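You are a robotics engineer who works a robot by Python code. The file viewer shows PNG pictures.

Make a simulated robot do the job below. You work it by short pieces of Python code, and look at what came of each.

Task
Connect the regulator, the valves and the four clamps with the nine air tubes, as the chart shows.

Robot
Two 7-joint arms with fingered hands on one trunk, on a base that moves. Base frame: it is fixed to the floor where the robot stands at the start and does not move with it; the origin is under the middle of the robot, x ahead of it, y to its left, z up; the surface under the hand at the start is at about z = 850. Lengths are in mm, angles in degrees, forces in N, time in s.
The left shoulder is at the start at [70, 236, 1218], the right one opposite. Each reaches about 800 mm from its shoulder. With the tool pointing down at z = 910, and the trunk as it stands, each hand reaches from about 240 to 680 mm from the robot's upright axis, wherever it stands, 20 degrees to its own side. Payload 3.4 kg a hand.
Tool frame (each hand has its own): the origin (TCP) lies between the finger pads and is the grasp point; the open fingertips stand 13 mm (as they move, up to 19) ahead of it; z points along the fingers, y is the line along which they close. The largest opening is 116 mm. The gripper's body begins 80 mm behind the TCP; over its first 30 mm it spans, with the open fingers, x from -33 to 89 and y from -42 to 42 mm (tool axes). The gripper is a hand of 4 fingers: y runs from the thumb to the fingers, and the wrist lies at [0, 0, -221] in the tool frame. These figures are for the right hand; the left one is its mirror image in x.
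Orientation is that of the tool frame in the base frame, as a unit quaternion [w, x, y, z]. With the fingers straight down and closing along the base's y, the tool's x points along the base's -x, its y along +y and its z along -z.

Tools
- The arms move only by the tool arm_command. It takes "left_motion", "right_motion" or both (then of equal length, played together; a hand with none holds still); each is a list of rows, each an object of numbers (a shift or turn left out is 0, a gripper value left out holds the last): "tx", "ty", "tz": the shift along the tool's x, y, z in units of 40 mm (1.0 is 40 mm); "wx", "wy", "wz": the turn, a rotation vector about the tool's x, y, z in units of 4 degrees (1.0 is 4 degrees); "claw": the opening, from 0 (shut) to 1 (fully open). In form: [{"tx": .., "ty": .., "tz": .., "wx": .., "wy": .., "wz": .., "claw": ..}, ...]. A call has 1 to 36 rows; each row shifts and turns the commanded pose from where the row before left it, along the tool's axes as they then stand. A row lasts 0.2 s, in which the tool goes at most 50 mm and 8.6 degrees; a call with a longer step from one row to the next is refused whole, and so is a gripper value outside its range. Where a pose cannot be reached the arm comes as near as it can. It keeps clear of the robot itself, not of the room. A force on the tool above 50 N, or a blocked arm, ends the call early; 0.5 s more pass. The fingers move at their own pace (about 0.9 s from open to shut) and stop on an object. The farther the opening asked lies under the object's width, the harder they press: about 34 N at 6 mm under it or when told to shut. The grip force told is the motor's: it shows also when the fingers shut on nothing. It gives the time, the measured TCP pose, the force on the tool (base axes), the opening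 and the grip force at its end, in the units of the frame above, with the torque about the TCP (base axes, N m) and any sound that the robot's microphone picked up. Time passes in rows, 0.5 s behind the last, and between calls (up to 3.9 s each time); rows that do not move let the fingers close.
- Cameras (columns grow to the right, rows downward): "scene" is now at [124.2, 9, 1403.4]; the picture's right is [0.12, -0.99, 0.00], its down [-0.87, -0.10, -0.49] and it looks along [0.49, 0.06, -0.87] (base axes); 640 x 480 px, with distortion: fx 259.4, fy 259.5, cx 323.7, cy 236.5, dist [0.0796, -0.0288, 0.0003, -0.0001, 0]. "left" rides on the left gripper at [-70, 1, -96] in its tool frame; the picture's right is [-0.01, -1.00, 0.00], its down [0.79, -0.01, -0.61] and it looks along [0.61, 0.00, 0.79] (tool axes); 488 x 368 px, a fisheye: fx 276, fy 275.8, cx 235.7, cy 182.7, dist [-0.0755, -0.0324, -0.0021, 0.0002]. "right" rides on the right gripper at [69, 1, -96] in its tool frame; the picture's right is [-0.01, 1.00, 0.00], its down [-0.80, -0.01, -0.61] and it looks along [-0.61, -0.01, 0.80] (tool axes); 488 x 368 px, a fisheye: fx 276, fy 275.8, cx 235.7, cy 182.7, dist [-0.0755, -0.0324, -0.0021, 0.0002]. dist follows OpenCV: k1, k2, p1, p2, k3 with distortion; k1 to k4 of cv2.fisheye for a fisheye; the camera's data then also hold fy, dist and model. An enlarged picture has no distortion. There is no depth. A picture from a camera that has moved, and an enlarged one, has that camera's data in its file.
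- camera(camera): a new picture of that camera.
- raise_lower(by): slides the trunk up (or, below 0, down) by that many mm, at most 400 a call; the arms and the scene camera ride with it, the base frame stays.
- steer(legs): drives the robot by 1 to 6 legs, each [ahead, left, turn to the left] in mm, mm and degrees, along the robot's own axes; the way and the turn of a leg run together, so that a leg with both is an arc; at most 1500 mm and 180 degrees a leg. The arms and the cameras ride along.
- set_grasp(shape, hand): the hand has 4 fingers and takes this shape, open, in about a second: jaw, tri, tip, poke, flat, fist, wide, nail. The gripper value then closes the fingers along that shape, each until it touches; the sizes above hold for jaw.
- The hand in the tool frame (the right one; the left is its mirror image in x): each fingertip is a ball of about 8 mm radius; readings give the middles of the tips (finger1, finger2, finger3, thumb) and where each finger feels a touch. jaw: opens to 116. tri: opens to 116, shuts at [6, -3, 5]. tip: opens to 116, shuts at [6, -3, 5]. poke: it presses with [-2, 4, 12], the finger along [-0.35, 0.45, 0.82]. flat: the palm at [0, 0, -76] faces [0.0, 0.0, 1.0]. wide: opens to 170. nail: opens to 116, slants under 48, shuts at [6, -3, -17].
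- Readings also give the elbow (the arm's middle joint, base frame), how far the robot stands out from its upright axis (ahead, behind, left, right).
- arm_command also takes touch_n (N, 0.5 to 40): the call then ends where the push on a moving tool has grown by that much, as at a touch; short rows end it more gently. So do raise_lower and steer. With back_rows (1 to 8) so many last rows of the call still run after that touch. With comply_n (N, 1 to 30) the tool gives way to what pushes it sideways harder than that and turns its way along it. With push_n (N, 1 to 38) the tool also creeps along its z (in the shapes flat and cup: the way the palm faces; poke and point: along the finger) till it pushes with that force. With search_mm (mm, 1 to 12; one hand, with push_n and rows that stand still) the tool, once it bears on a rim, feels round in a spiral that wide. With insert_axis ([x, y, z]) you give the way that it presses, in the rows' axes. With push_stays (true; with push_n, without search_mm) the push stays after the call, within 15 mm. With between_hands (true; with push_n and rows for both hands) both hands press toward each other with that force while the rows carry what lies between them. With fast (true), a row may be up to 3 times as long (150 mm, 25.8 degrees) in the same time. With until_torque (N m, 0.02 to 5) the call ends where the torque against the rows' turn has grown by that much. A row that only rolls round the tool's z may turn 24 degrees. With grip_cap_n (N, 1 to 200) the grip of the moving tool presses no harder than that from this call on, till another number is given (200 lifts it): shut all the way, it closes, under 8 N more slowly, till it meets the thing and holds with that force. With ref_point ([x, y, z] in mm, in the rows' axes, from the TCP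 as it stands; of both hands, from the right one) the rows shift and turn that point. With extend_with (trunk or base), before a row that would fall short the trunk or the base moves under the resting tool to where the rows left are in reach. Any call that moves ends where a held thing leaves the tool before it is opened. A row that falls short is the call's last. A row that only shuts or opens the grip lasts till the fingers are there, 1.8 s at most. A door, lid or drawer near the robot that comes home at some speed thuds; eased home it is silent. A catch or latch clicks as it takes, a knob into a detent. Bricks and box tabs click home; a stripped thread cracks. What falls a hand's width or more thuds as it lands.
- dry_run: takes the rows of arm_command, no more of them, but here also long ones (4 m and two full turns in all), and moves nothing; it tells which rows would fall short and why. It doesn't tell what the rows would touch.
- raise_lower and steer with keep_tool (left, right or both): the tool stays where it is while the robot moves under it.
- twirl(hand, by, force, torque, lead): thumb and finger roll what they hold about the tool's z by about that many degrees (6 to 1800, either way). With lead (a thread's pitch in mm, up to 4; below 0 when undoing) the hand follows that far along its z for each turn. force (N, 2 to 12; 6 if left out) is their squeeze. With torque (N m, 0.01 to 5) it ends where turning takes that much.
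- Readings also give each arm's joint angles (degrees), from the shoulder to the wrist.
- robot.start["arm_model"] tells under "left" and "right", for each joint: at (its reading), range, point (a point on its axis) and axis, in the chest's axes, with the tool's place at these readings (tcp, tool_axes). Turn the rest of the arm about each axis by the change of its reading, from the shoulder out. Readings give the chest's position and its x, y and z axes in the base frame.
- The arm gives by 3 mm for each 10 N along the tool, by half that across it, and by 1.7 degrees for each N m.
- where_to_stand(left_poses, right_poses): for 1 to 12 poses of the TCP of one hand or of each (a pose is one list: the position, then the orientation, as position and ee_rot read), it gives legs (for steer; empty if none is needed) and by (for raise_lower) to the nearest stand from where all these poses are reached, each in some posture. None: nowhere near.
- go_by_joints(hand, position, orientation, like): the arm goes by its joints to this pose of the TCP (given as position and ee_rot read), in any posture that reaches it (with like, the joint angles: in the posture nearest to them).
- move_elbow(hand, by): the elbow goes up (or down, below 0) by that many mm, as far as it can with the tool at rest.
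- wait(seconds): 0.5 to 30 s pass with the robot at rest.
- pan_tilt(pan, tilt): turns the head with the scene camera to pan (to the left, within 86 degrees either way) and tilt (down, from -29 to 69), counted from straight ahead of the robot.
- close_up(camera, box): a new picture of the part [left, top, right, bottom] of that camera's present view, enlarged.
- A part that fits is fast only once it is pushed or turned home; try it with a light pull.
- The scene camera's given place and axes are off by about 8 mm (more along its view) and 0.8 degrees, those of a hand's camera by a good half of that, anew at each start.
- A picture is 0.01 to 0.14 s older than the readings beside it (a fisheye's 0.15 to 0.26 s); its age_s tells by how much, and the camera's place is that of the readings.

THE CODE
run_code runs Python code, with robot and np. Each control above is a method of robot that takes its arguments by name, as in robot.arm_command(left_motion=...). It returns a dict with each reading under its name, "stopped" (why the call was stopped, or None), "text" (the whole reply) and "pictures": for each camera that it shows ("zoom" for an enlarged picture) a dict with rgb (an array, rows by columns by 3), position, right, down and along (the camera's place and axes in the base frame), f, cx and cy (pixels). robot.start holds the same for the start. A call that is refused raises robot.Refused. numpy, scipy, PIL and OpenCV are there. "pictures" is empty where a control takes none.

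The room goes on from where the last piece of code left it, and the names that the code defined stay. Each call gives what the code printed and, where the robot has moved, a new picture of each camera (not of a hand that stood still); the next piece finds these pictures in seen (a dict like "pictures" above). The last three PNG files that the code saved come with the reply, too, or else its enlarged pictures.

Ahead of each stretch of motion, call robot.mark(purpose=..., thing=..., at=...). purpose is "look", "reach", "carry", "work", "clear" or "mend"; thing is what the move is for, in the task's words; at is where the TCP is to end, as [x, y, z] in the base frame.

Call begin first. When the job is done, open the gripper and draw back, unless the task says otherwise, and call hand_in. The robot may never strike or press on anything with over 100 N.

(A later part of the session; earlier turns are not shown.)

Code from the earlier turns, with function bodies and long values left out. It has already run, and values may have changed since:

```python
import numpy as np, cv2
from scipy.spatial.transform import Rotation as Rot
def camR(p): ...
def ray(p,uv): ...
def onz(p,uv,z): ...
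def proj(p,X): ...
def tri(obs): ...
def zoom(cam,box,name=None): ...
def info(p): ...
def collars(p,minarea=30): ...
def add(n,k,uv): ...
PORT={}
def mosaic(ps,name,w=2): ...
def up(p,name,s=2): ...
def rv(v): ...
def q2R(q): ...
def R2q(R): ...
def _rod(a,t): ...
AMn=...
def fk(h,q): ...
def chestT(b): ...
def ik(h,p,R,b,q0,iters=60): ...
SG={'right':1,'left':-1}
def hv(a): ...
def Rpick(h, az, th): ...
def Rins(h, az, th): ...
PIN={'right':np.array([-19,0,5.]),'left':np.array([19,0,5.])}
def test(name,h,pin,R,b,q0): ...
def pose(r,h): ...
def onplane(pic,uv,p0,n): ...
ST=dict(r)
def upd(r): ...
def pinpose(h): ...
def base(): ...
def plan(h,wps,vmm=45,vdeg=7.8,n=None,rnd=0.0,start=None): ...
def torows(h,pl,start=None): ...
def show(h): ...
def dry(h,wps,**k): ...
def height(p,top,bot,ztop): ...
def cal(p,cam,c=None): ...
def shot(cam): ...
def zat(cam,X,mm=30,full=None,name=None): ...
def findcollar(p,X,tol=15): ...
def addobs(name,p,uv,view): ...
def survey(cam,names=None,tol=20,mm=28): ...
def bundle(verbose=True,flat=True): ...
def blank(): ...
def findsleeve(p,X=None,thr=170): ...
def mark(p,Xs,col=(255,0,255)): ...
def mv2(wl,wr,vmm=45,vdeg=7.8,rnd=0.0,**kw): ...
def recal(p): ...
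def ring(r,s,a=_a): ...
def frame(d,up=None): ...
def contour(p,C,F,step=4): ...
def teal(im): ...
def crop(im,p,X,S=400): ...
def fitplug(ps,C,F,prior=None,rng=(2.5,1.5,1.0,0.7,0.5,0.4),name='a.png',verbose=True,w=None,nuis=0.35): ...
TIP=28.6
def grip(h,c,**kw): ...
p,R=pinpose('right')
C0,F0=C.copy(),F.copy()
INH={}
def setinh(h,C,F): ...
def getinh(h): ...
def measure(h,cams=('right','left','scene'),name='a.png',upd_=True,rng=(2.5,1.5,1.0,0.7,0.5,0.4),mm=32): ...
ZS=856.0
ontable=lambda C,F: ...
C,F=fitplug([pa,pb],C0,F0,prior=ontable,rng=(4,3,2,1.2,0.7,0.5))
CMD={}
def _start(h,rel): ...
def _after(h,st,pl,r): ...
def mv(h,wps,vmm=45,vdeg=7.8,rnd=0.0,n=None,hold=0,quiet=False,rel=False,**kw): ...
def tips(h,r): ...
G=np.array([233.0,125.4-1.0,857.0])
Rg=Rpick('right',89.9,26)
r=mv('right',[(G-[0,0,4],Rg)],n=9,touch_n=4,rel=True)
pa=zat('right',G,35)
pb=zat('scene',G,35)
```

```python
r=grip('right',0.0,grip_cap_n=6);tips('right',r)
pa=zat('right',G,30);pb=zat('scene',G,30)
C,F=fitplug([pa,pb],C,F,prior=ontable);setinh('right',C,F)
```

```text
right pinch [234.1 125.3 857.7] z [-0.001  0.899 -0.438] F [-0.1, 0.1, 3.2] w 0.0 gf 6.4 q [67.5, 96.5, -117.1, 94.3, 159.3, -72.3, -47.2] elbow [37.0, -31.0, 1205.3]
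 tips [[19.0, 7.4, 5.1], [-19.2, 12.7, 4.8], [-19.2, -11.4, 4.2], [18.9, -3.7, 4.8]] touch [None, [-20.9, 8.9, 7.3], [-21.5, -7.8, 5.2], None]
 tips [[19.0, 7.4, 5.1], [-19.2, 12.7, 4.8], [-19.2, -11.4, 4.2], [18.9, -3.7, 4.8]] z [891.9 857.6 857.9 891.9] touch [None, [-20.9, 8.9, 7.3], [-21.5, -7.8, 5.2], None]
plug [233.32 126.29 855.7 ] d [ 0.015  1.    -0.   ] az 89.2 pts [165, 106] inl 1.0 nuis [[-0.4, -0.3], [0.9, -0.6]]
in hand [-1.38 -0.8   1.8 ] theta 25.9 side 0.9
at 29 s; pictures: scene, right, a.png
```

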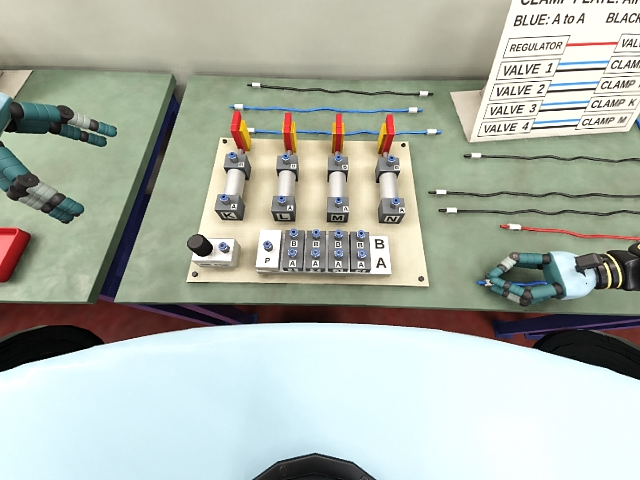

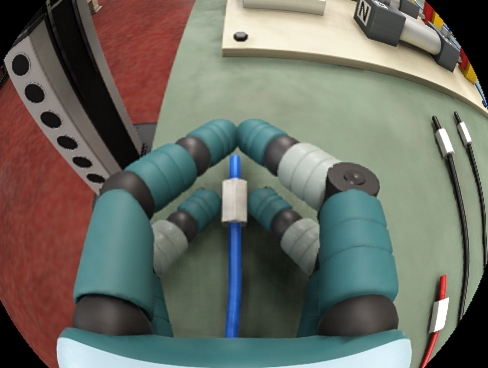

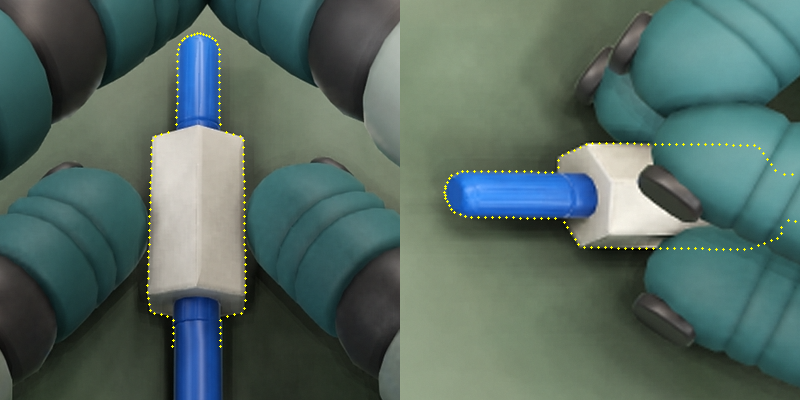

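```python
p,R=pinpose('right')
r=mv('right',[(p+[0,0,11],R)],n=3,hold=2,rel=True);tips('right',r)
measure('right',('right','scene'));
```

```text
right pinch [233.3 125.4 868.8] z [ 0.003  0.899 -0.439] F [-0.1, 0.1, -0.2] w 0.0 gf 6.1 q [67.9, 98.3, -115.5, 96.2, 157.9, -72.7, -44.9] elbow [30.5, -32.1, 1207.1]
  err [-0.8  0.1  0.1] [-0.07  0.1  -0.32]
 tips [[19.0, 7.4, 5.1], [-19.1, 5.6, 2.6], [-19.4, -5.7, 1.7], [19.5, -4.2, 3.7]] z [902.9 869.8 869.9 904. ] touch None
plug [232.88 122.38 855.36] d [0.005 1.    0.024] az 89.7 pts [68, 112] inl 0.96 nuis [[-0.3, 0.0], [-0.0, -0.3]]
tip moved [ -0.04  -3.99 -10.7 ]
in hand [-13.41  -0.36   3.23] theta 27.4 side 0.0
at 30 s; pictures: scene, right, a.png
```

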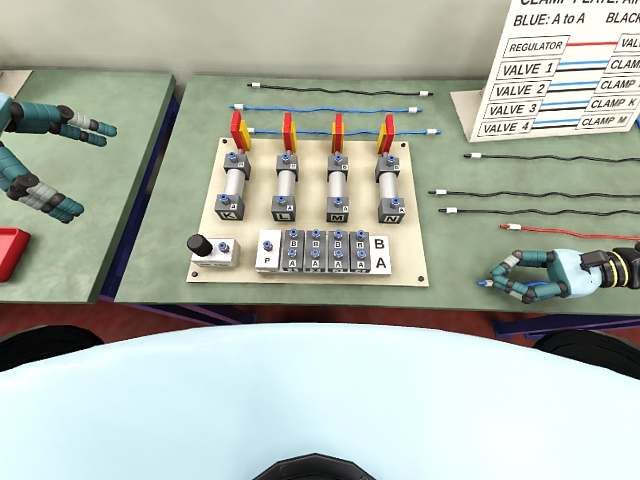

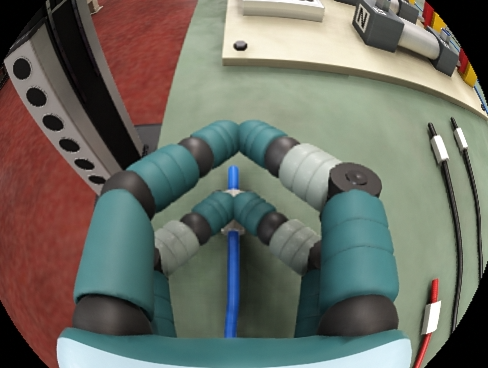

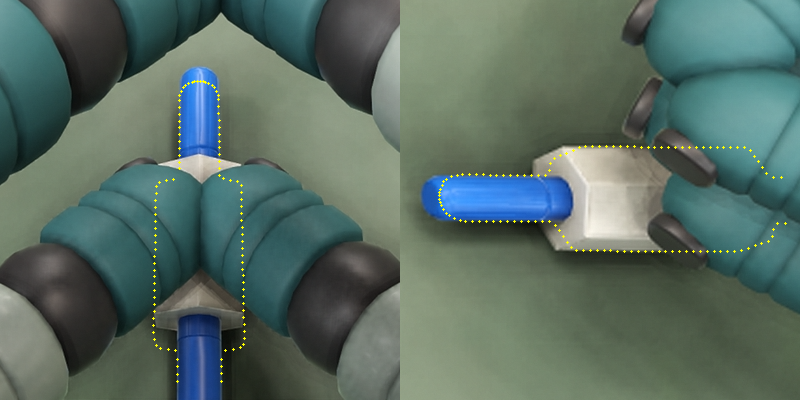

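```python
G=np.array([233.3,125.5,857.0]);Rg=Rpick('right',89.9,26)
grip('right',0.2,grip_cap_n=200)
r=mv('right',[(G-[0,0,1.2],Rg)],n=5,hold=1,rel=True);tips('right',r)
ims=[];r=grip('right',0.06)
for i in range(3):
    p1=zat('right',G,24);ims.append(p1)
    r=upd(robot.wait(seconds=0.5));print(r['time'],r['right_grip_width'],r['right_grip_force'],r.get('right_mean force'));tips('right',r)
ims.append(zat('right',G,24));mosaic(ims,'a.png',4)
```

```text
right pinch [233.2 125.5 868.8] z [ 0.003  0.899 -0.439] F [0.6, 0.0, -0.8] w 24.1 gf 0.1 q [67.9, 98.3, -115.5, 96.2, 158.0, -72.8, -45.0] elbow [30.5, -32.1, 1207.1]
 tips [[18.5, 20.0, 4.0], [-18.8, 18.6, 3.5], [-18.5, -18.9, 4.6], [18.5, -20.3, 4.2]] touch None
right pinch [233.8 125.3 857.5] z [ 0.005  0.899 -0.438] F [-0.1, -0.8, 6.5] w 24.3 gf 0.0 q [67.1, 96.2, -116.8, 94.1, 159.6, -72.3, -47.2] elbow [38.6, -32.7, 1203.9]
  err [ 0.5 -0.2  1.7] [ 0.05 -0.01 -0.19]
 tips [[18.5, 20.0, 4.0], [-18.8, 18.6, 3.5], [-18.5, -18.9, 4.6], [18.5, -20.3, 4.2]] z [891.7 858.4 858.1 891.6] touch [None, [-22.5, 20.4, 14.0], [-22.5, -20.6, 14.0], None]
right pinch [234.3 125.9 859.1] z [ 0.002  0.9   -0.436] F [0.9, 0.3, 6.5] w 10.3 gf 19.3 q [67.1, 96.3, -116.8, 94.3, 159.5, -72.2, -47.2] elbow [38.6, -32.7, 1203.9]
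 tips [[19.2, 4.1, 1.0], [-18.4, 11.1, 4.0], [-19.0, -11.2, 3.2], [18.9, -6.6, 1.2]] touch [None, [-20.7, 7.2, 4.5], [-21.1, -7.1, 3.6], None]
34.2 9.6 15.9 [0.18, 0.29, 6.75]
 tips [[19.2, 4.1, 1.0], [-18.4, 11.1, 4.0], [-19.0, -11.2, 3.2], [19.2, -6.2, 2.3]] z [895.2 860.1 859.9 894.7] touch [None, [-21.3, 7.4, 4.8], [-21.4, -7.4, 5.0], None]
34.7 9.5 12.9 [0.68, 0.66, 6.93]
 tips [[19.2, 4.1, 1.0], [-18.4, 11.1, 4.0], [-18.6, -10.7, 3.3], [19.3, -7.2, 2.6]] z [895.2 860.1 860.2 894.6] touch [None, [-20.8, 6.6, 6.0], [-20.8, -6.5, 5.2], None]
35.2 9.2 12.4 [0.45, 0.2, 6.85]
 tips [[19.3, 4.8, 1.2], [-18.4, 11.1, 4.0], [-18.6, -10.7, 3.3], [19.3, -7.2, 2.6]] z [895.1 860.  860.1 894.5] touch [None, [-20.8, 6.6, 4.9], [-20.9, -7.1, 5.0], None]
at 35 s; pictures: scene, right, a.png
```

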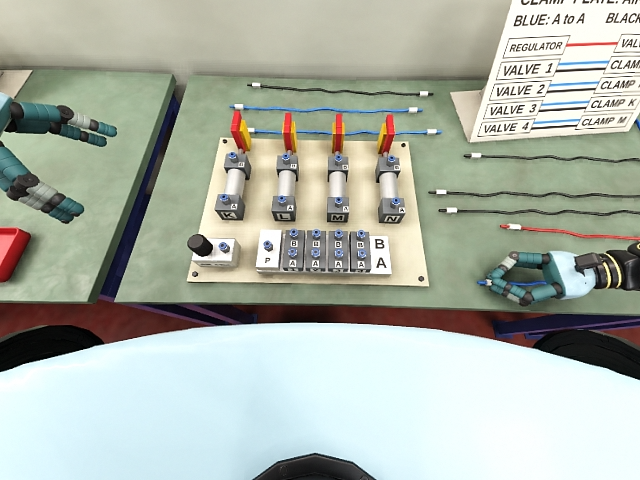

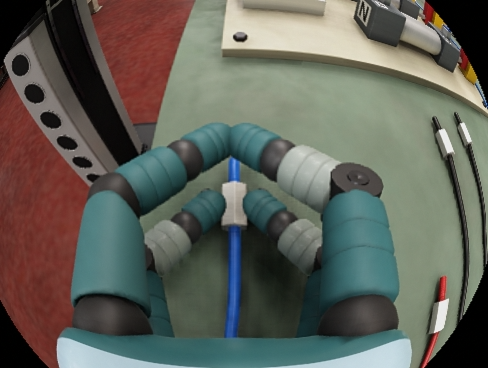

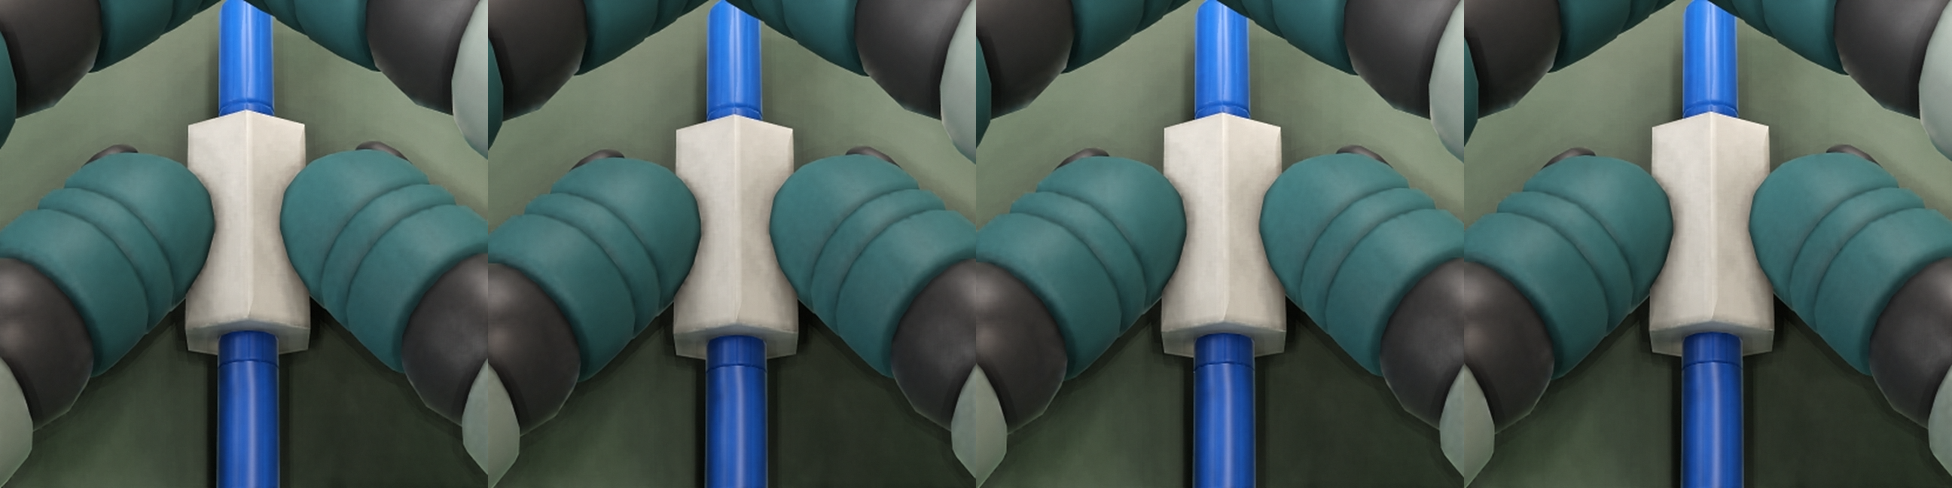

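```python
p,R=pinpose('right')
r=mv('right',[(p+[0,7,0],R)],n=3,rel=True);tips('right',r)
for i in range(2):
    r=upd(robot.wait(seconds=0.5));print(r['time'],r['right_grip_width'],r['right_grip_force'],r.get('right_mean force'),r['right_position']);tips('right',r)
pa=zat('right',G,30);pb=zat('scene',G,30);pc=zat('left',G,40)
C,F=fitplug([pa,pb],(233.3,130,855.5),F0,rng=(4,3,2,1.2,0.7,0.5))
```

```text
right pinch [234.  130.4 858.6] z [ 0.004  0.898 -0.44 ] F [0.5, -1.9, 9.1] w 9.4 gf 13.1 q [67.0, 96.6, -116.6, 95.6, 159.2, -71.0, -46.7] elbow [36.4, -31.6, 1205.3]
  err [-0.3 -2.1 -0.4] [-0.25 -0.03 -0.11]
 tips [[19.3, 4.8, 1.2], [-18.4, 11.1, 4.0], [-18.6, -10.7, 3.3], [19.3, -7.2, 2.6]] z [894.7 859.6 859.7 894.1] touch [None, [-21.1, 7.0, 4.9], [-20.9, -7.7, 4.8], None]
36.8 9.4 13.0 [0.61, -2.48, 9.62] [234.0, 134.2, 878.0]
 tips [[19.3, 4.8, 1.2], [-18.4, 11.1, 4.0], [-18.6, -10.7, 3.3], [19.3, -7.2, 2.6]] z [894.8 859.7 859.8 894.2] touch [None, [-21.2, 7.2, 5.1], [-20.7, -6.3, 4.8], None]
37.3 9.4 12.6 [0.61, -2.48, 9.31] [234.0, 134.2, 878.1]
 tips [[19.3, 4.8, 1.2], [-18.4, 11.1, 4.0], [-18.6, -10.7, 3.3], [19.3, -7.2, 2.6]] z [894.9 859.8 859.9 894.3] touch [None, [-21.0, 7.3, 5.0], [-20.4, -6.8, 5.4], None]
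plug [233.08 130.61 855.21] d [0.    1.    0.012] az 90.0 pts [118, 98] inl 0.94 nuis [[-0.6, -0.3], [1.8, -0.9]]
at 37 s; pictures: scene, right, a.png
```

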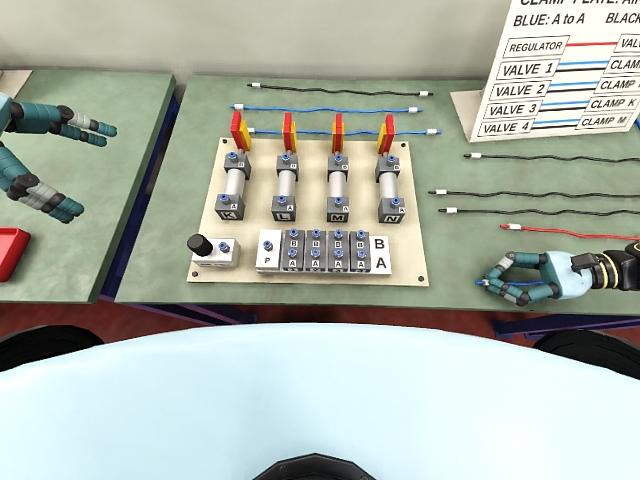

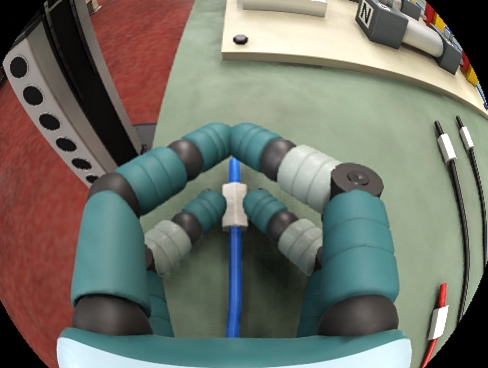

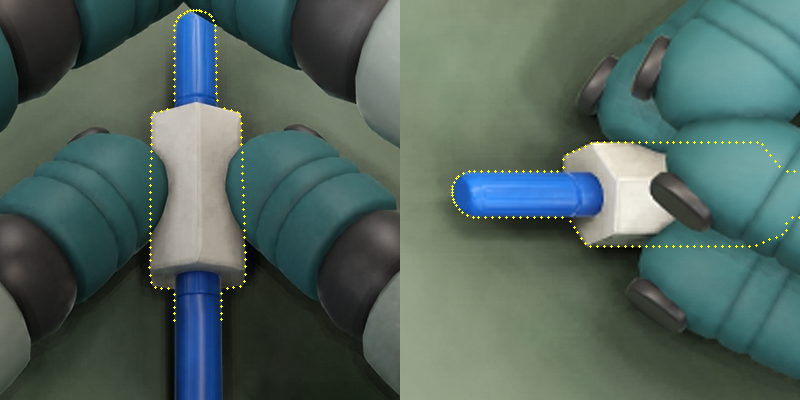

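```python
p,R=pinpose('right')
r=mv('right',[(p+[0,0,3],R,0.25),(p+[0,0,35],R,0.25)],vmm=20,rel=True)
upd(robot.set_grasp(shape='nail',hand='right'))
r=grip('right',0.21);tips('right',r)
p,R=pinpose('right');pa=zat('right',p+R@[19,0,-22],60,name='a.png');pb=zat('scene',p+R@[19,0,-22],60,name='b.png');pc=zat('left',p+R@[19,0,-22],60,name='c.png')
```

```text
right pinch [234.1 131.7 888.6] z [ 0.001  0.898 -0.44 ] F [0.3, 0.4, 0.2] w 28.7 gf 0.1 q [67.9, 102.2, -111.8, 100.9, 155.7, -73.2, -40.7] elbow [13.3, -28.8, 1215.3]
  err [ 0.1  1.4 -5.2] [0.   0.14 0.09]
right pinch [234.1 131.8 888.7] z [ 0.001  0.899 -0.438] F [-0.1, -0.4, -0.3] w 23.6 gf 0.0 q [67.9, 102.2, -111.8, 100.9, 155.8, -73.3, -40.7] elbow [13.3, -28.8, 1215.3]
 tips [[18.0, 19.0, -19.2], [-19.0, 18.9, -19.2], [-19.2, -17.8, -19.1], [18.4, -18.5, -18.1]] touch None
 tips [[18.0, 19.0, -19.2], [-19.0, 18.9, -19.2], [-19.2, -17.8, -19.1], [18.4, -18.5, -18.1]] z [932.6 899.3 899.1 932.5] touch None
at 41 s; pictures: scene, right, a.png, b.png, c.png
```

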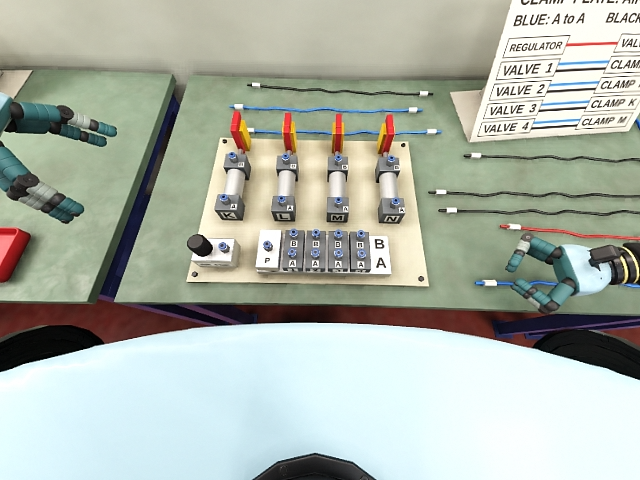

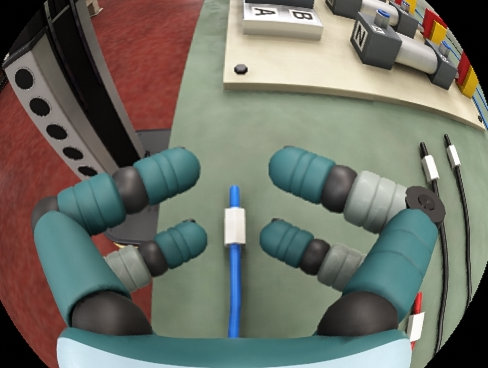

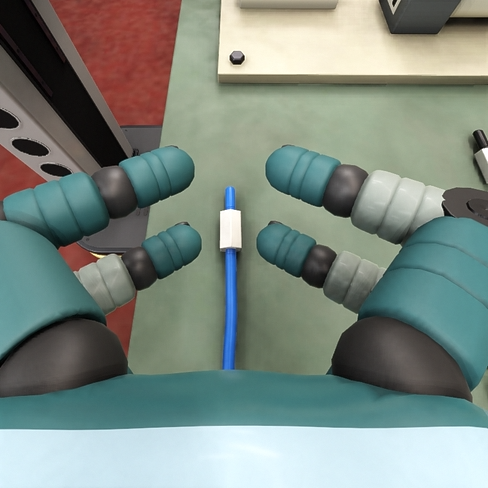

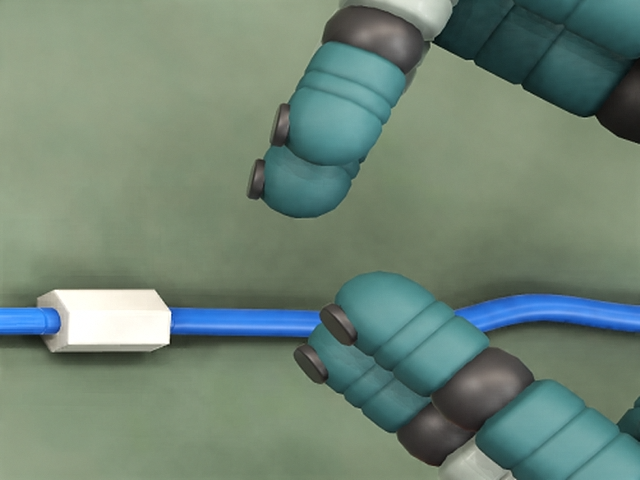

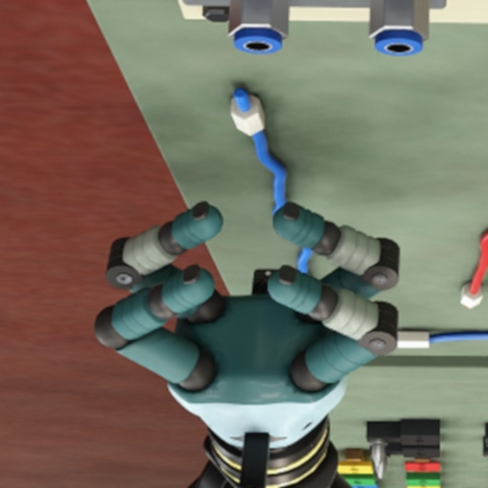

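```python
CMD['right']=pose(ST,'right')
upd(robot.set_grasp(shape='jaw',hand='right'))
G=np.array([233.1,130.6-1.0,856.0]);Rg=Rpick('right',90,15)
pa=zat('right',G,30);C,F=fitplug([pa],C,F,prior=ontable,name=None)
G=np.array([C[0],C[1]-1.0,856.0])
robot.mark(purpose='mend',thing='blue air tube',at=(G-Rg@PIN['right']).round(1).tolist())
mv('right',[(G+[0,0,28],Rg,0.2)],vmm=10,vdeg=4)
mv('right',[(G+[0,0,6],Rg,0.2)],vmm=12,rel=True)
r=mv('right',[(G-[0,0,4],Rg)],n=10,touch_n=3,rel=True);tips('right',r)
zat('left',G+[0,-60,30],130,name='b.png');
```

```text
plug [231.37 130.36 855.91] d [-0.002  1.    -0.024] az 90.1 pts [192] inl 1.0 nuis [[-0.0, 0.0]]
right pinch [231.8 129.9 885.9] z [-0.009  0.967 -0.255] F [0.3, -0.4, -0.4] w 26.4 gf 7.1 q [88.5, 96.0, -137.5, 90.0, 165.1, -83.5, -49.3] elbow [37.6, -29.5, 1192.6]
  err [0.4 0.4 1.9] [ 0.23 -0.1   0.53]
right pinch [230.4 129.4 880.2] z [-0.009  0.967 -0.255] F [0.5, -0.1, -0.4] w 23.1 gf 0.2 q [91.9, 95.8, -141.4, 89.5, 165.1, -83.4, -49.8] elbow [37.0, -33.6, 1186.6]
  err [-1.  -0.1 18.2] [ 0.23 -0.1   0.53]
right pinch [229.6 130.5 876.6] z [-0.008  0.964 -0.266] F [0.0, 0.3, 0.2] w 23.4 gf 0.1 q [92.1, 95.5, -142.1, 89.4, 165.0, -82.8, -50.2] elbow [40.9, -33.0, 1189.0]
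  err [-1.8  1.2 24.6] [-0.4  -0.05  0.47]
 tips [[19.3, 20.4, 5.4], [-18.4, 20.0, 5.1], [-18.4, -19.2, 4.6], [19.0, -20.1, 3.9]] z [913.4 877.1 877.2 913.5] touch None
at 46 s; pictures: scene, right, b.png
```

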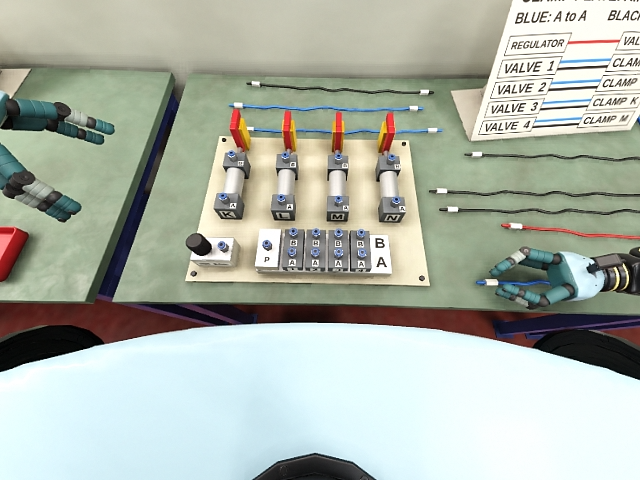

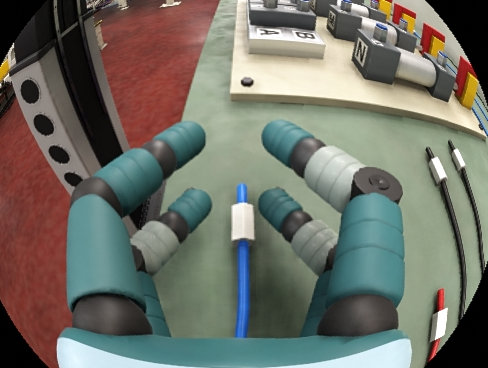

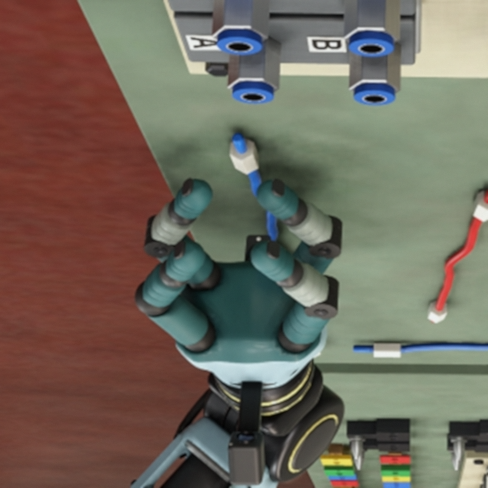

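```python
print(r['text'])
def swivel(h,pin,R,b,q0,N=40,seed=0):
    rng=np.random.default_rng(seed);out=[];m=AMn[h]
    for i in range(N):
        q=np.clip(np.array(q0)+rng.normal(0,40,7)*(i>0),m['rng'][:,0]+5,m['rng'][:,1]-5)
        q,e,P=ik(h,np.array(pin)-R@PIN[h],R,b,q)
        if e<0.004: out.append((np.minimum(q-m['rng'][:,0],m['rng'][:,1]-q).min(),q,P[3],P[5]))
    return sorted(out,key=lambda o:-o[2][2])
b=base();print(b)
for bb in [b,(b[0],b[1],b[2],b[3]-100)]:
    o=swivel('right',G,Rg,bb,ST['right_joint angles'])
    for k in o[::max(1,len(o)//8)]: print(round(k[0]),k[1].round(),k[2].round(),k[3].round())
    print()
```

```text
time: 45.7
left_position: [340.7, 809.3, 1082.5]
left_ee_rot: [-0.213, -0.672, 0.677, -0.212]
left_ft_force: [-0.6, -0.1, 0.2]
left_torque: [-0.01, -0.02, 0.02]
left_grip_width: 115.9
left_grip_force: 0.0
left_shape: jaw
left_fingertips: [[-19.0, 66.0, 4.9], [19.1, 65.9, 4.9], [18.3, -65.8, 5.0], [-18.9, -66.6, 4.6]]
left_joint angles: [95.5, 99.0, -85.2, 113.8, -53.1, 89.3, 17.9]
left_elbow: [44.6, 990.6, 1211.5]
right_position: [229.6, 130.7, 896.2]
right_ee_rot: [-0.43, 0.56, 0.565, 0.427]
right_ft_force: [0.0, 0.3, 0.2]
right_torque: [-0.02, -0.02, 0.0]
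right_grip_width: 23.4
right_grip_force: 0.1
right_shape: jaw
right_fingertips: [[19.3, 20.4, 5.4], [-18.4, 20.0, 5.1], [-18.4, -19.2, 4.6], [19.0, -20.1, 3.9]]
right_joint angles: [92.1, 95.5, -142.1, 89.4, 165.0, -82.8, -50.2]
right_elbow: [40.9, -33.0, 1189.0]
right hand out of reach, approached as far as the arm can: row 3 (row 3: joint 3, 5 at its end (1 is at the shoulder); short by 5.0 mm and 0.0 degrees)
right joints allow a turn about the tool's z of: [220.0, -120.0]
trunk travel left (down, up): [-719.0, 221.0]
robot x, y, heading: [-16.4, 478.9, -0.8]
stands out: [429.0, 263.0, 569.0, 607.0]
chest position: [-16.2, 478.9, 1210.0]
chest axes: [[0.9999, -0.0109, -0.0011], [0.0109, 0.9999, 0.0002], [0.0011, -0.0002, 1.0]]
head pan, tilt: [0.0, 66.0]
(-16.4, 478.9, -0.8, 1210.0)
2 [ -26.   37.   29.   85.  112. -113.  -19.] [ -25.   68. 1009.] [227. -86. 933.]

2 [  72.  107. -110.  101.  162.  -86.  -37.] [  -9.  -28. 1117.] [227. -86. 933.]
2 [  72.  107. -110.  101.  162.  -86.  -37.] [  -9.  -28. 1117.] [227. -86. 933.]
3 [  77.  107. -113.  101.  161.  -87.  -36.] [ -13.  -27. 1111.] [227. -86. 933.]
6 [  85.  108. -119.  101.  158.  -88.  -34.] [ -19.  -25. 1102.] [227. -86. 933.]
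8 [  91.  110. -123.  101.  156.  -89.  -32.] [ -25.  -23. 1092.] [227. -86. 933.]
10 [  98.  111. -127.  101.  154.  -90.  -30.] [ -31.  -21. 1082.] [227. -86. 933.]
12 [ 112.  116. -135.  101.  147.  -93.  -23.] [ -43.  -12. 1052.] [227. -86. 933.]
8 [ 125.  123. -139.  101.  140.  -98.  -17.] [ -52.    3. 1016.] [227. -86. 933.]
7 [ 133.  128. -140.  101.  135. -102.  -12.] [-54.  16. 989.] [227. -86. 933.]
7 [ 135.  130. -140.  101.  133. -104.  -10.] [-54.  22. 978.] [227. -86. 933.]
at 46 s; pictures: none, as the robot has not moved
```

```python
def best(h,pin,R,b,N=10):
    o=swivel(h,pin,R,b,[70,60,-85,100,110,-70,-40] if h=='right' else [70,60,-85,100,-110,70,40],N)
    o=[k for k in o if k[2][2]>k[3][2]-30 and k[2][2]>980]
    return max(o,key=lambda k:k[0]) if o else None
for z in (1210,1120):
  for by,hd in [(479,0),(380,0),(280,0),(380,20),(479,25)]:
    b=(-16,by,hd,z);s=''
    for nm,pin,R in [('blue',G,Rpick('right',90,15)),('black',(408,181,856),Rpick('right',90,15)),('1A',PORT['1A']+[0,0,15],Rins('right',90,15)),('LB',PORT['LB']+[0,0,15],Rins('right',90,15))]:
        k=best('right',pin,R,b);s+=f'{nm}: '+('--' if k is None else f'{k[0]:.0f} {k[1].round().astype(int).tolist()}')+'  '
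    print(b,s)
```

```text
(-16, 479, 0, 1210) blue: 2 [-54, 82, 4, 85, 162, -84, -50]  black: 16 [29, 60, -51, 61, 148, -87, -28]  1A: 17 [98, 22, -107, 127, 84, -60, -75]  LB: 31 [82, 8, -88, 68, 91, -75, -122]  
(-16, 380, 0, 1210) blue: 2 [-58, 82, 5, 104, 162, -65, -47]  black: 8 [36, 62, -68, 79, 156, -68, -27]  1A: 27 [72, 4, -87, 108, 70, -82, -77]  LB: 7 [82, -16, -87, 38, 90, -75, -127]  
(-16, 280, 0, 1210) blue: 4 [-10, 82, -45, 117, 160, -47, -44]  black: 7 [44, 56, -80, 88, 157, -51, -24]  1A: 6 [77, -17, -91, 83, 75, -76, -79]  LB: --  
(-16, 380, 20, 1210) blue: 3 [105, 144, -144, 105, 137, -83, -38]  black: 3 [-47, 71, 8, 91, 161, -67, -36]  1A: 18 [106, 21, -113, 126, 83, -55, -54]  LB: 46 [89, 23, -98, 79, 95, -67, -105]  
(-16, 479, 25, 1210) blue: 9 [12, 96, -116, 81, -155, -94, -96]  black: 4 [142, 136, -143, 71, 129, -100, -24]  1A: --  LB: 41 [78, 52, -84, 103, 86, -73, -106]  
(-16, 479, 0, 1120) blue: 12 [109, 116, -135, 100, 148, -92, -27]  black: 7 [35, 73, -55, 78, 157, -83, -20]  1A: 17 [117, 23, -104, 127, 106, -59, -81]  LB: 31 [95, 8, -91, 68, 103, -79, -121]  
(-16, 380, 0, 1120) blue: 10 [105, 116, -137, 119, 147, -74, -22]  black: 12 [32, 70, -53, 94, 152, -67, -13]  1A: 27 [102, 4, -92, 109, 97, -71, -75]  LB: 7 [95, -16, -90, 39, 103, -80, -125]  
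(-16, 280, 0, 1120) blue: 5 [100, 104, -142, 132, 150, -50, -24]  black: 9 [52, 65, -77, 102, 155, -49, -11]  1A: 6 [102, -17, -92, 84, 99, -71, -79]  LB: --  
(-16, 380, 20, 1120) blue: 7 [78, 140, -126, 119, 155, -78, -42]  black: 7 [118, 119, -140, 105, 150, -71, -16]  1A: 17 [121, 24, -108, 127, 104, -57, -62]  LB: 44 [104, 23, -103, 80, 108, -71, -106]  
(-16, 479, 25, 1120) blue: 4 [81, 143, -126, 95, 156, -98, -48]  black: 15 [115, 127, -130, 87, 149, -92, -21]  1A: --  LB: 41 [105, 52, -102, 103, 103, -73, -106]
at 46 s; pictures: none, as the robot has not moved
```

```python
b=base();qf=[50,70,-70,90,-25,80,140]
for nm,pin,R in [('blue',G,Rpick('right',90,15)),('blue up',G+[60,60,190],Rpick('right',90,45)),('black',(408,181,856),Rpick('right',90,15)),('1A',PORT['1A']+[0,0,15],Rins('right',90,15)),('1A45',PORT['1A']+[0,0,15],Rins('right',45,15)),('LB',PORT['LB']+[0,0,15],Rins('right',90,15)),('end2',(350,60,856),Rpick('right',-90,15))]:
    test(nm,'right',pin,R,b,qf)
CMD['right']=pose(ST,'right')
```

```text
blue           e=0.000 [ 27  89 -83  85  -9  82 124] elbow [  61.  -32. 1183.] wrist [227. -86. 933.]
blue up        e=0.000 [ 21 125 -38 126 -18  62 168] elbow [  14.    7. 1350.] wrist [ 287.   41. 1220.]
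black          e=0.000 [ 44  62 -76  60 -20  85 146] elbow [ 156.   12. 1104.] wrist [404. -34. 933.]
1A             e=0.000 [  71   24  -86  126 -109   82   99] elbow [ 293.  152. 1126.] wrist [ 272.  454. 1156.]
1A45           e=0.000 [  77   17  -93  130 -118   87  158] elbow [ 309.  186. 1148.] wrist [ 218.  477. 1156.]
LB             e=0.000 [ 78   6 -82  66 -96  79  57] elbow [ 317.  236. 1158.] wrist [ 502.  479. 1159.]
end2           e=0.000 [  89   32 -145  102 -120  111   83] elbow [ 286.  107. 1182.] wrist [346. 272. 933.]
at 46 s; pictures: none, as the robot has not moved
```

```python
Rm=Rpick('right',90,35);Pm=G+[20,-10,150]
mv('right',[(Pm,Rm)])
q,e,P=ik('right',Pm-Rm@PIN['right'],Rm,base(),[40,100,-80,110,-20,75,140]);print(q.round(),e,P[3].round())
try:
    r=upd(robot.go_by_joints(hand='right',position=(Pm-Rm@PIN['right']).tolist(),orientation=R2q(Rm),like=q.tolist()));show('right');print(r['time'])
except robot.Refused as ex: print('refused',ex)
CMD['right']=pose(ST,'right')
```

```text
right pinch [ 251.6  120.9 1006.6] z [ 0.01   0.817 -0.576] F [1.4, -0.5, 0.3] w 23.5 gf 0.1 q [95.5, 117.0, -104.5, 114.4, 138.5, -87.0, -7.5] elbow [-50.8, -12.2, 1200.1]
  err [0.2 1.6 0.6] [-0.2  -0.13 -0.62]
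[ 44. 117. -71. 114. -23.  76. 154.] 9.853463127663088e-06 [ -19.  -14. 1293.]
right pinch [ 250.9  119.  1006. ] z [ 0.001  0.82  -0.572] F [-0.5, -0.1, -0.1] w 23.5 gf 0.1 q [39.1, 118.4, -68.0, 113.9, -20.3, 75.6, 152.2] elbow [-10.9, -11.1, 1300.2]
51.2
at 51 s; pictures: scene, right
```

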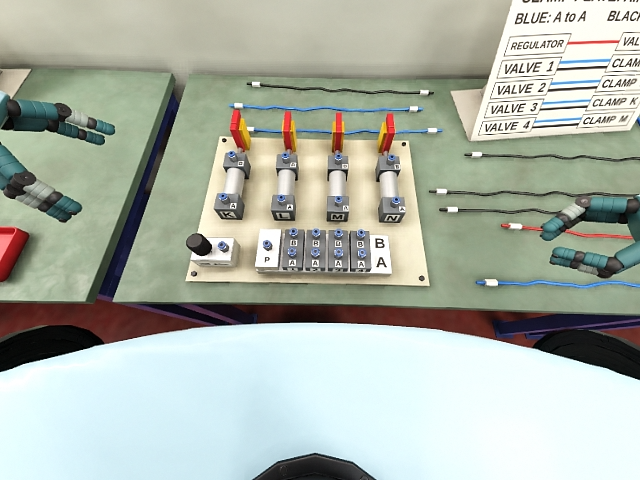

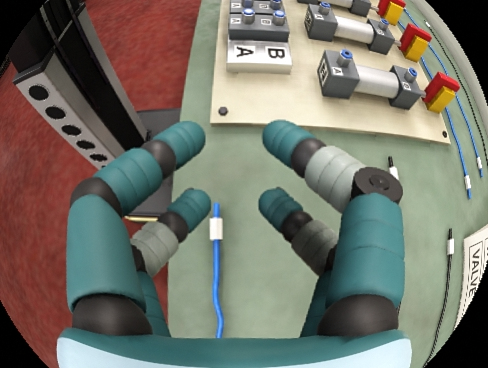

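```python
survey('right',tol=6);bundle(False)
pa=zat('right',G,30);pb=zat('scene',G,30);C,F=fitplug([pa,pb],C,F,prior=ontable,name=None)
G=np.array([C[0],C[1]-1.0,856.0])
mv('right',[(G+[0,0,50],Rg,0.2),(G+[0,0,8],Rg,0.2)],vmm=30,rnd=0.4,touch_n=None) if False else mv('right',[(G+[0,0,50],Rg,0.2),(G+[0,0,10],Rg,0.2)],vmm=30,rnd=0.4)
r=mv('right',[(G-[0,0,3],Rg)],n=10,touch_n=3,rel=True);tips('right',r);print(r['right_torque'])
zat('left',G+[0,-60,30],130,name='b.png');
```

```text
right []
plug [233.81 127.79 853.49] d [-0.     1.     0.004] az 90.0 pts [170, 195] inl 0.98 nuis [[-3.6, 0.3], [-0.2, -0.1]]
right pinch [236.6 126.9 865.5] z [-0.001  0.966 -0.259] F [0.7, 0.0, -0.1] w 23.5 gf 0.0 q [30.7, 89.2, -86.2, 84.5, -9.1, 82.7, 124.6] elbow [67.4, -29.5, 1190.8]
  err [ 2.8  0.1 -0.5] [0.   0.06 0.05]
STOPPED: stopped in row 9 (right hand): the force on the tool changed by as much as was asked; the commanded pose now lies on the row's line, as far along as the tool got
right pinch [233.6 126.8 856.2] z [-0.002  0.965 -0.262] F [0.2, 0.8, 3.0] w 23.8 gf 0.1 q [29.9, 87.9, -86.6, 83.0, -9.0, 82.6, 123.4] elbow [67.4, -30.7, 1185.2]
  err [-0.2  0.   3.2] [-0.17  0.01  0.11]
 tips [[19.3, 20.4, 5.4], [-18.4, 20.0, 5.1], [-18.4, -19.2, 4.6], [19.0, -20.1, 3.9]] z [893.  856.7 856.8 893.1] touch [None, [-25.3, 20.0, 8.3], [-25.5, -19.8, 7.1], None]
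[0.04, -0.01, 0.0]
at 55 s; pictures: scene, right, b.png
```

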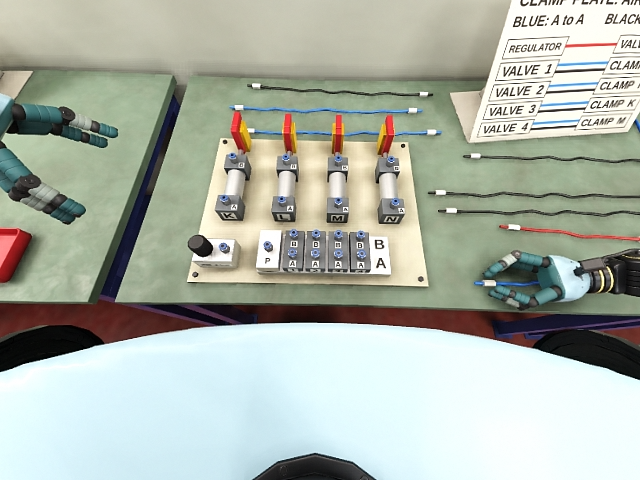

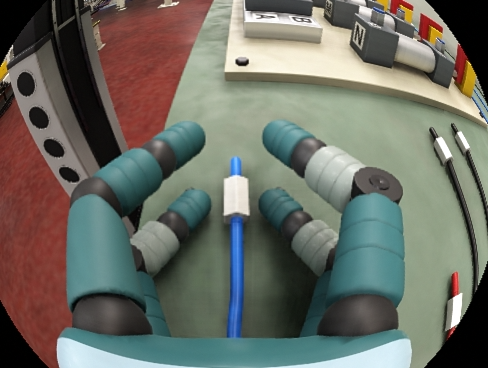

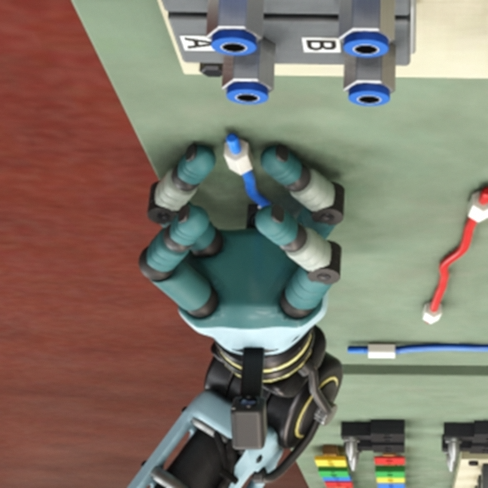

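```python
r=grip('right',0.07);tips('right',r)
r=upd(robot.wait(seconds=0.5));print(r['right_grip_width'],r['right_grip_force'],r.get('right_mean force'),pinpose('right')[0].round(1));tips('right',r)
p,R=pinpose('right');zat('right',p,26,name='a.png');
```

```text
right pinch [234. 128. 857.] z [-0.001  0.965 -0.261] F [-0.4, 0.6, 3.9] w 10.8 gf 18.4 q [29.9, 88.0, -86.6, 83.1, -9.0, 82.6, 123.4] elbow [67.4, -30.7, 1185.2]
 tips [[18.8, 3.7, 1.6], [-19.1, 13.0, 3.5], [-19.6, -10.7, 4.0], [18.9, -6.8, 1.2]] touch [None, [-20.0, 7.4, 4.4], [-19.9, -7.3, 4.0], None]
 tips [[18.8, 3.7, 1.6], [-19.1, 13.0, 3.5], [-19.6, -10.7, 4.0], [18.9, -6.8, 1.2]] z [894.3 857.3 856.6 894.5] touch [None, [-20.0, 7.4, 4.4], [-19.9, -7.3, 4.0], None]
10.7 16.5 [0.81, 0.61, 3.67] [233.7 128.  857.1]
 tips [[18.8, 3.7, 1.6], [-19.5, 12.0, 4.2], [-19.6, -10.7, 4.0], [18.9, -7.9, 2.2]] z [894.4 856.8 856.7 894.4] touch [None, [-21.3, 7.0, 3.1], [-20.1, -6.7, 3.9], None]
at 57 s; pictures: scene, right, a.png
```

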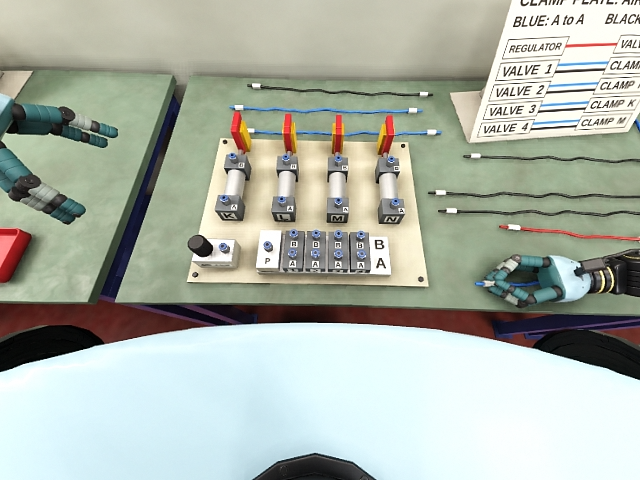

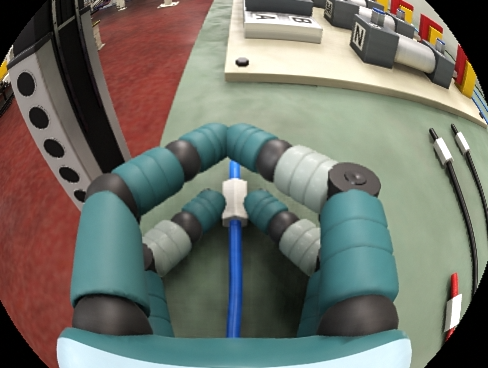

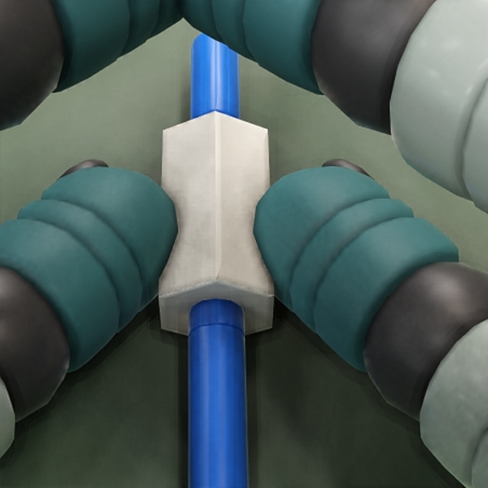

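```python
p,R=pinpose('right');setinh('right',p+[0,2.5,-1],frame(hv(90)))
r=mv('right',[(p+[0,0,15],R)],n=5,hold=3,rel=True);tips('right',r)
measure('right',('right','scene','left'));
```

```text
in hand [-0.31 -0.    2.67] theta 15.1 side -0.1
right pinch [232.4 126.5 871.4] z [-0.002  0.966 -0.26 ] F [0.4, 1.1, 0.3] w 10.8 gf 14.3 q [30.4, 90.7, -85.8, 86.1, -9.1, 82.4, 124.7] elbow [62.7, -34.8, 1197.4]
  err [-1.3 -1.5 -0.7] [0.05 0.08 0.16]
 tips [[18.8, 3.7, 1.6], [-19.0, 11.8, 3.1], [-19.0, -9.7, 3.2], [18.9, -7.9, 2.2]] z [908.7 871.8 871.8 908.7] touch [None, [-21.5, 6.1, 4.5], [-21.1, -5.7, 3.3], None]
plug [232.19 128.8  867.77] d [-0.001  1.     0.026] az 90.0 pts [99, 112, 17] inl 0.98 nuis [[-0.3, -0.1], [0.5, -0.1], [0.3, 1.3]]
tip moved [-0.1  -0.2  -1.87]
in hand [-2.86 -0.16  3.16] theta 16.5 side 0.1
at 59 s; pictures: scene, right, a.png
```

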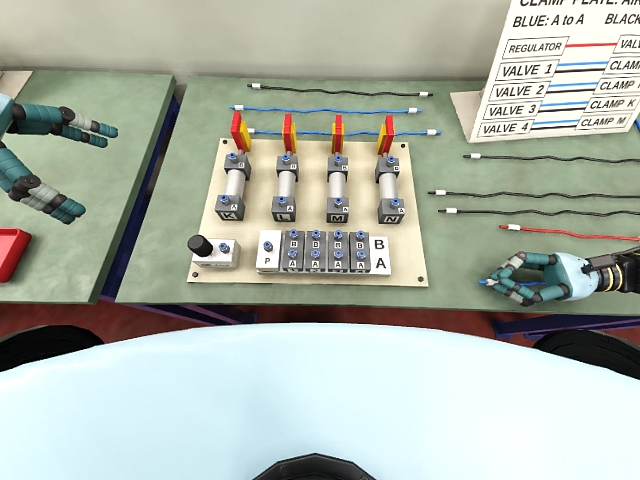

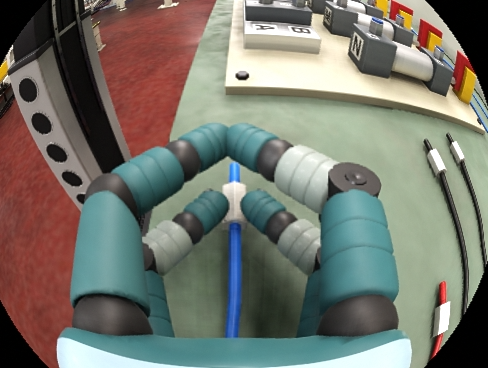

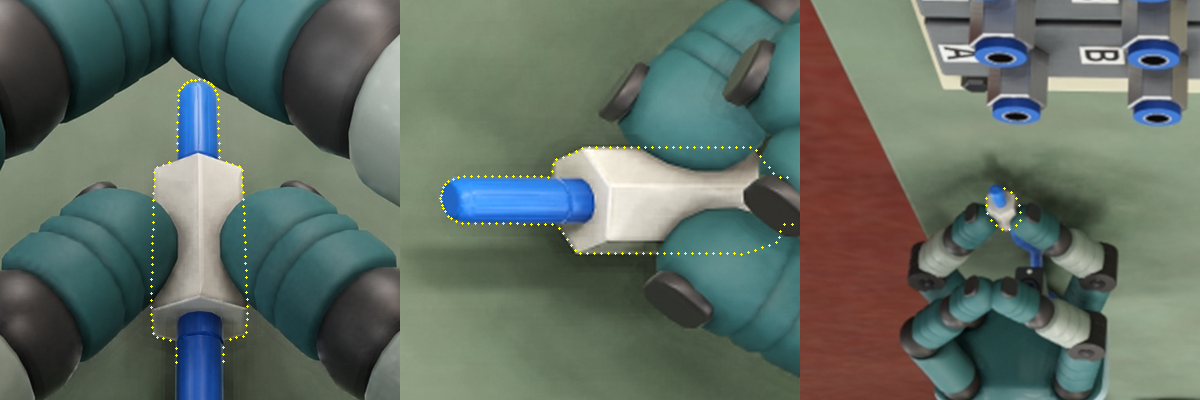

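```python
for i in range(2):
    r=upd(robot.wait(seconds=0.5));print(r['time'],r['right_grip_width'],r['right_grip_force'],r.get('right_mean force'));tips('right',r)
    measure('right',('right','scene'));
```

```text
59.8 10.7 14.7 [0.35, -0.1, -0.49]
 tips [[18.8, 3.7, 1.6], [-19.2, 9.8, 2.9], [-19.1, -9.0, 3.7], [18.9, -7.9, 2.2]] z [908.6 871.6 871.5 908.6] touch [None, [-21.3, 4.6, 4.6], [-21.8, -5.8, 4.1], None]
plug [232.14 128.55 866.19] d [0.007 1.    0.024] az 89.6 pts [105, 115] inl 1.0 nuis [[-0.2, -0.3], [0.8, -0.3]]
tip moved [ 0.18 -0.35 -1.54]
in hand [-4.38 -0.2   3.21] theta 16.4 side 0.5
60.3 10.4 13.8 [0.13, 0.17, -0.24]
 tips [[18.8, 3.7, 1.6], [-19.1, 8.9, 3.3], [-19.1, -9.0, 3.7], [18.9, -7.9, 2.2]] z [908.6 871.6 871.5 908.6] touch [None, [-20.6, 5.1, 3.4], [-21.2, -3.8, 3.8], None]
plug [232.27 128.45 865.15] d [0.001 1.    0.027] az 89.9 pts [98, 116] inl 1.0 nuis [[-0.2, -0.3], [0.9, -0.3]]
tip moved [-0.04 -0.1  -0.96]
in hand [-5.41 -0.07  3.38] theta 16.6 side 0.2
at 60 s; pictures: scene, a.png
```

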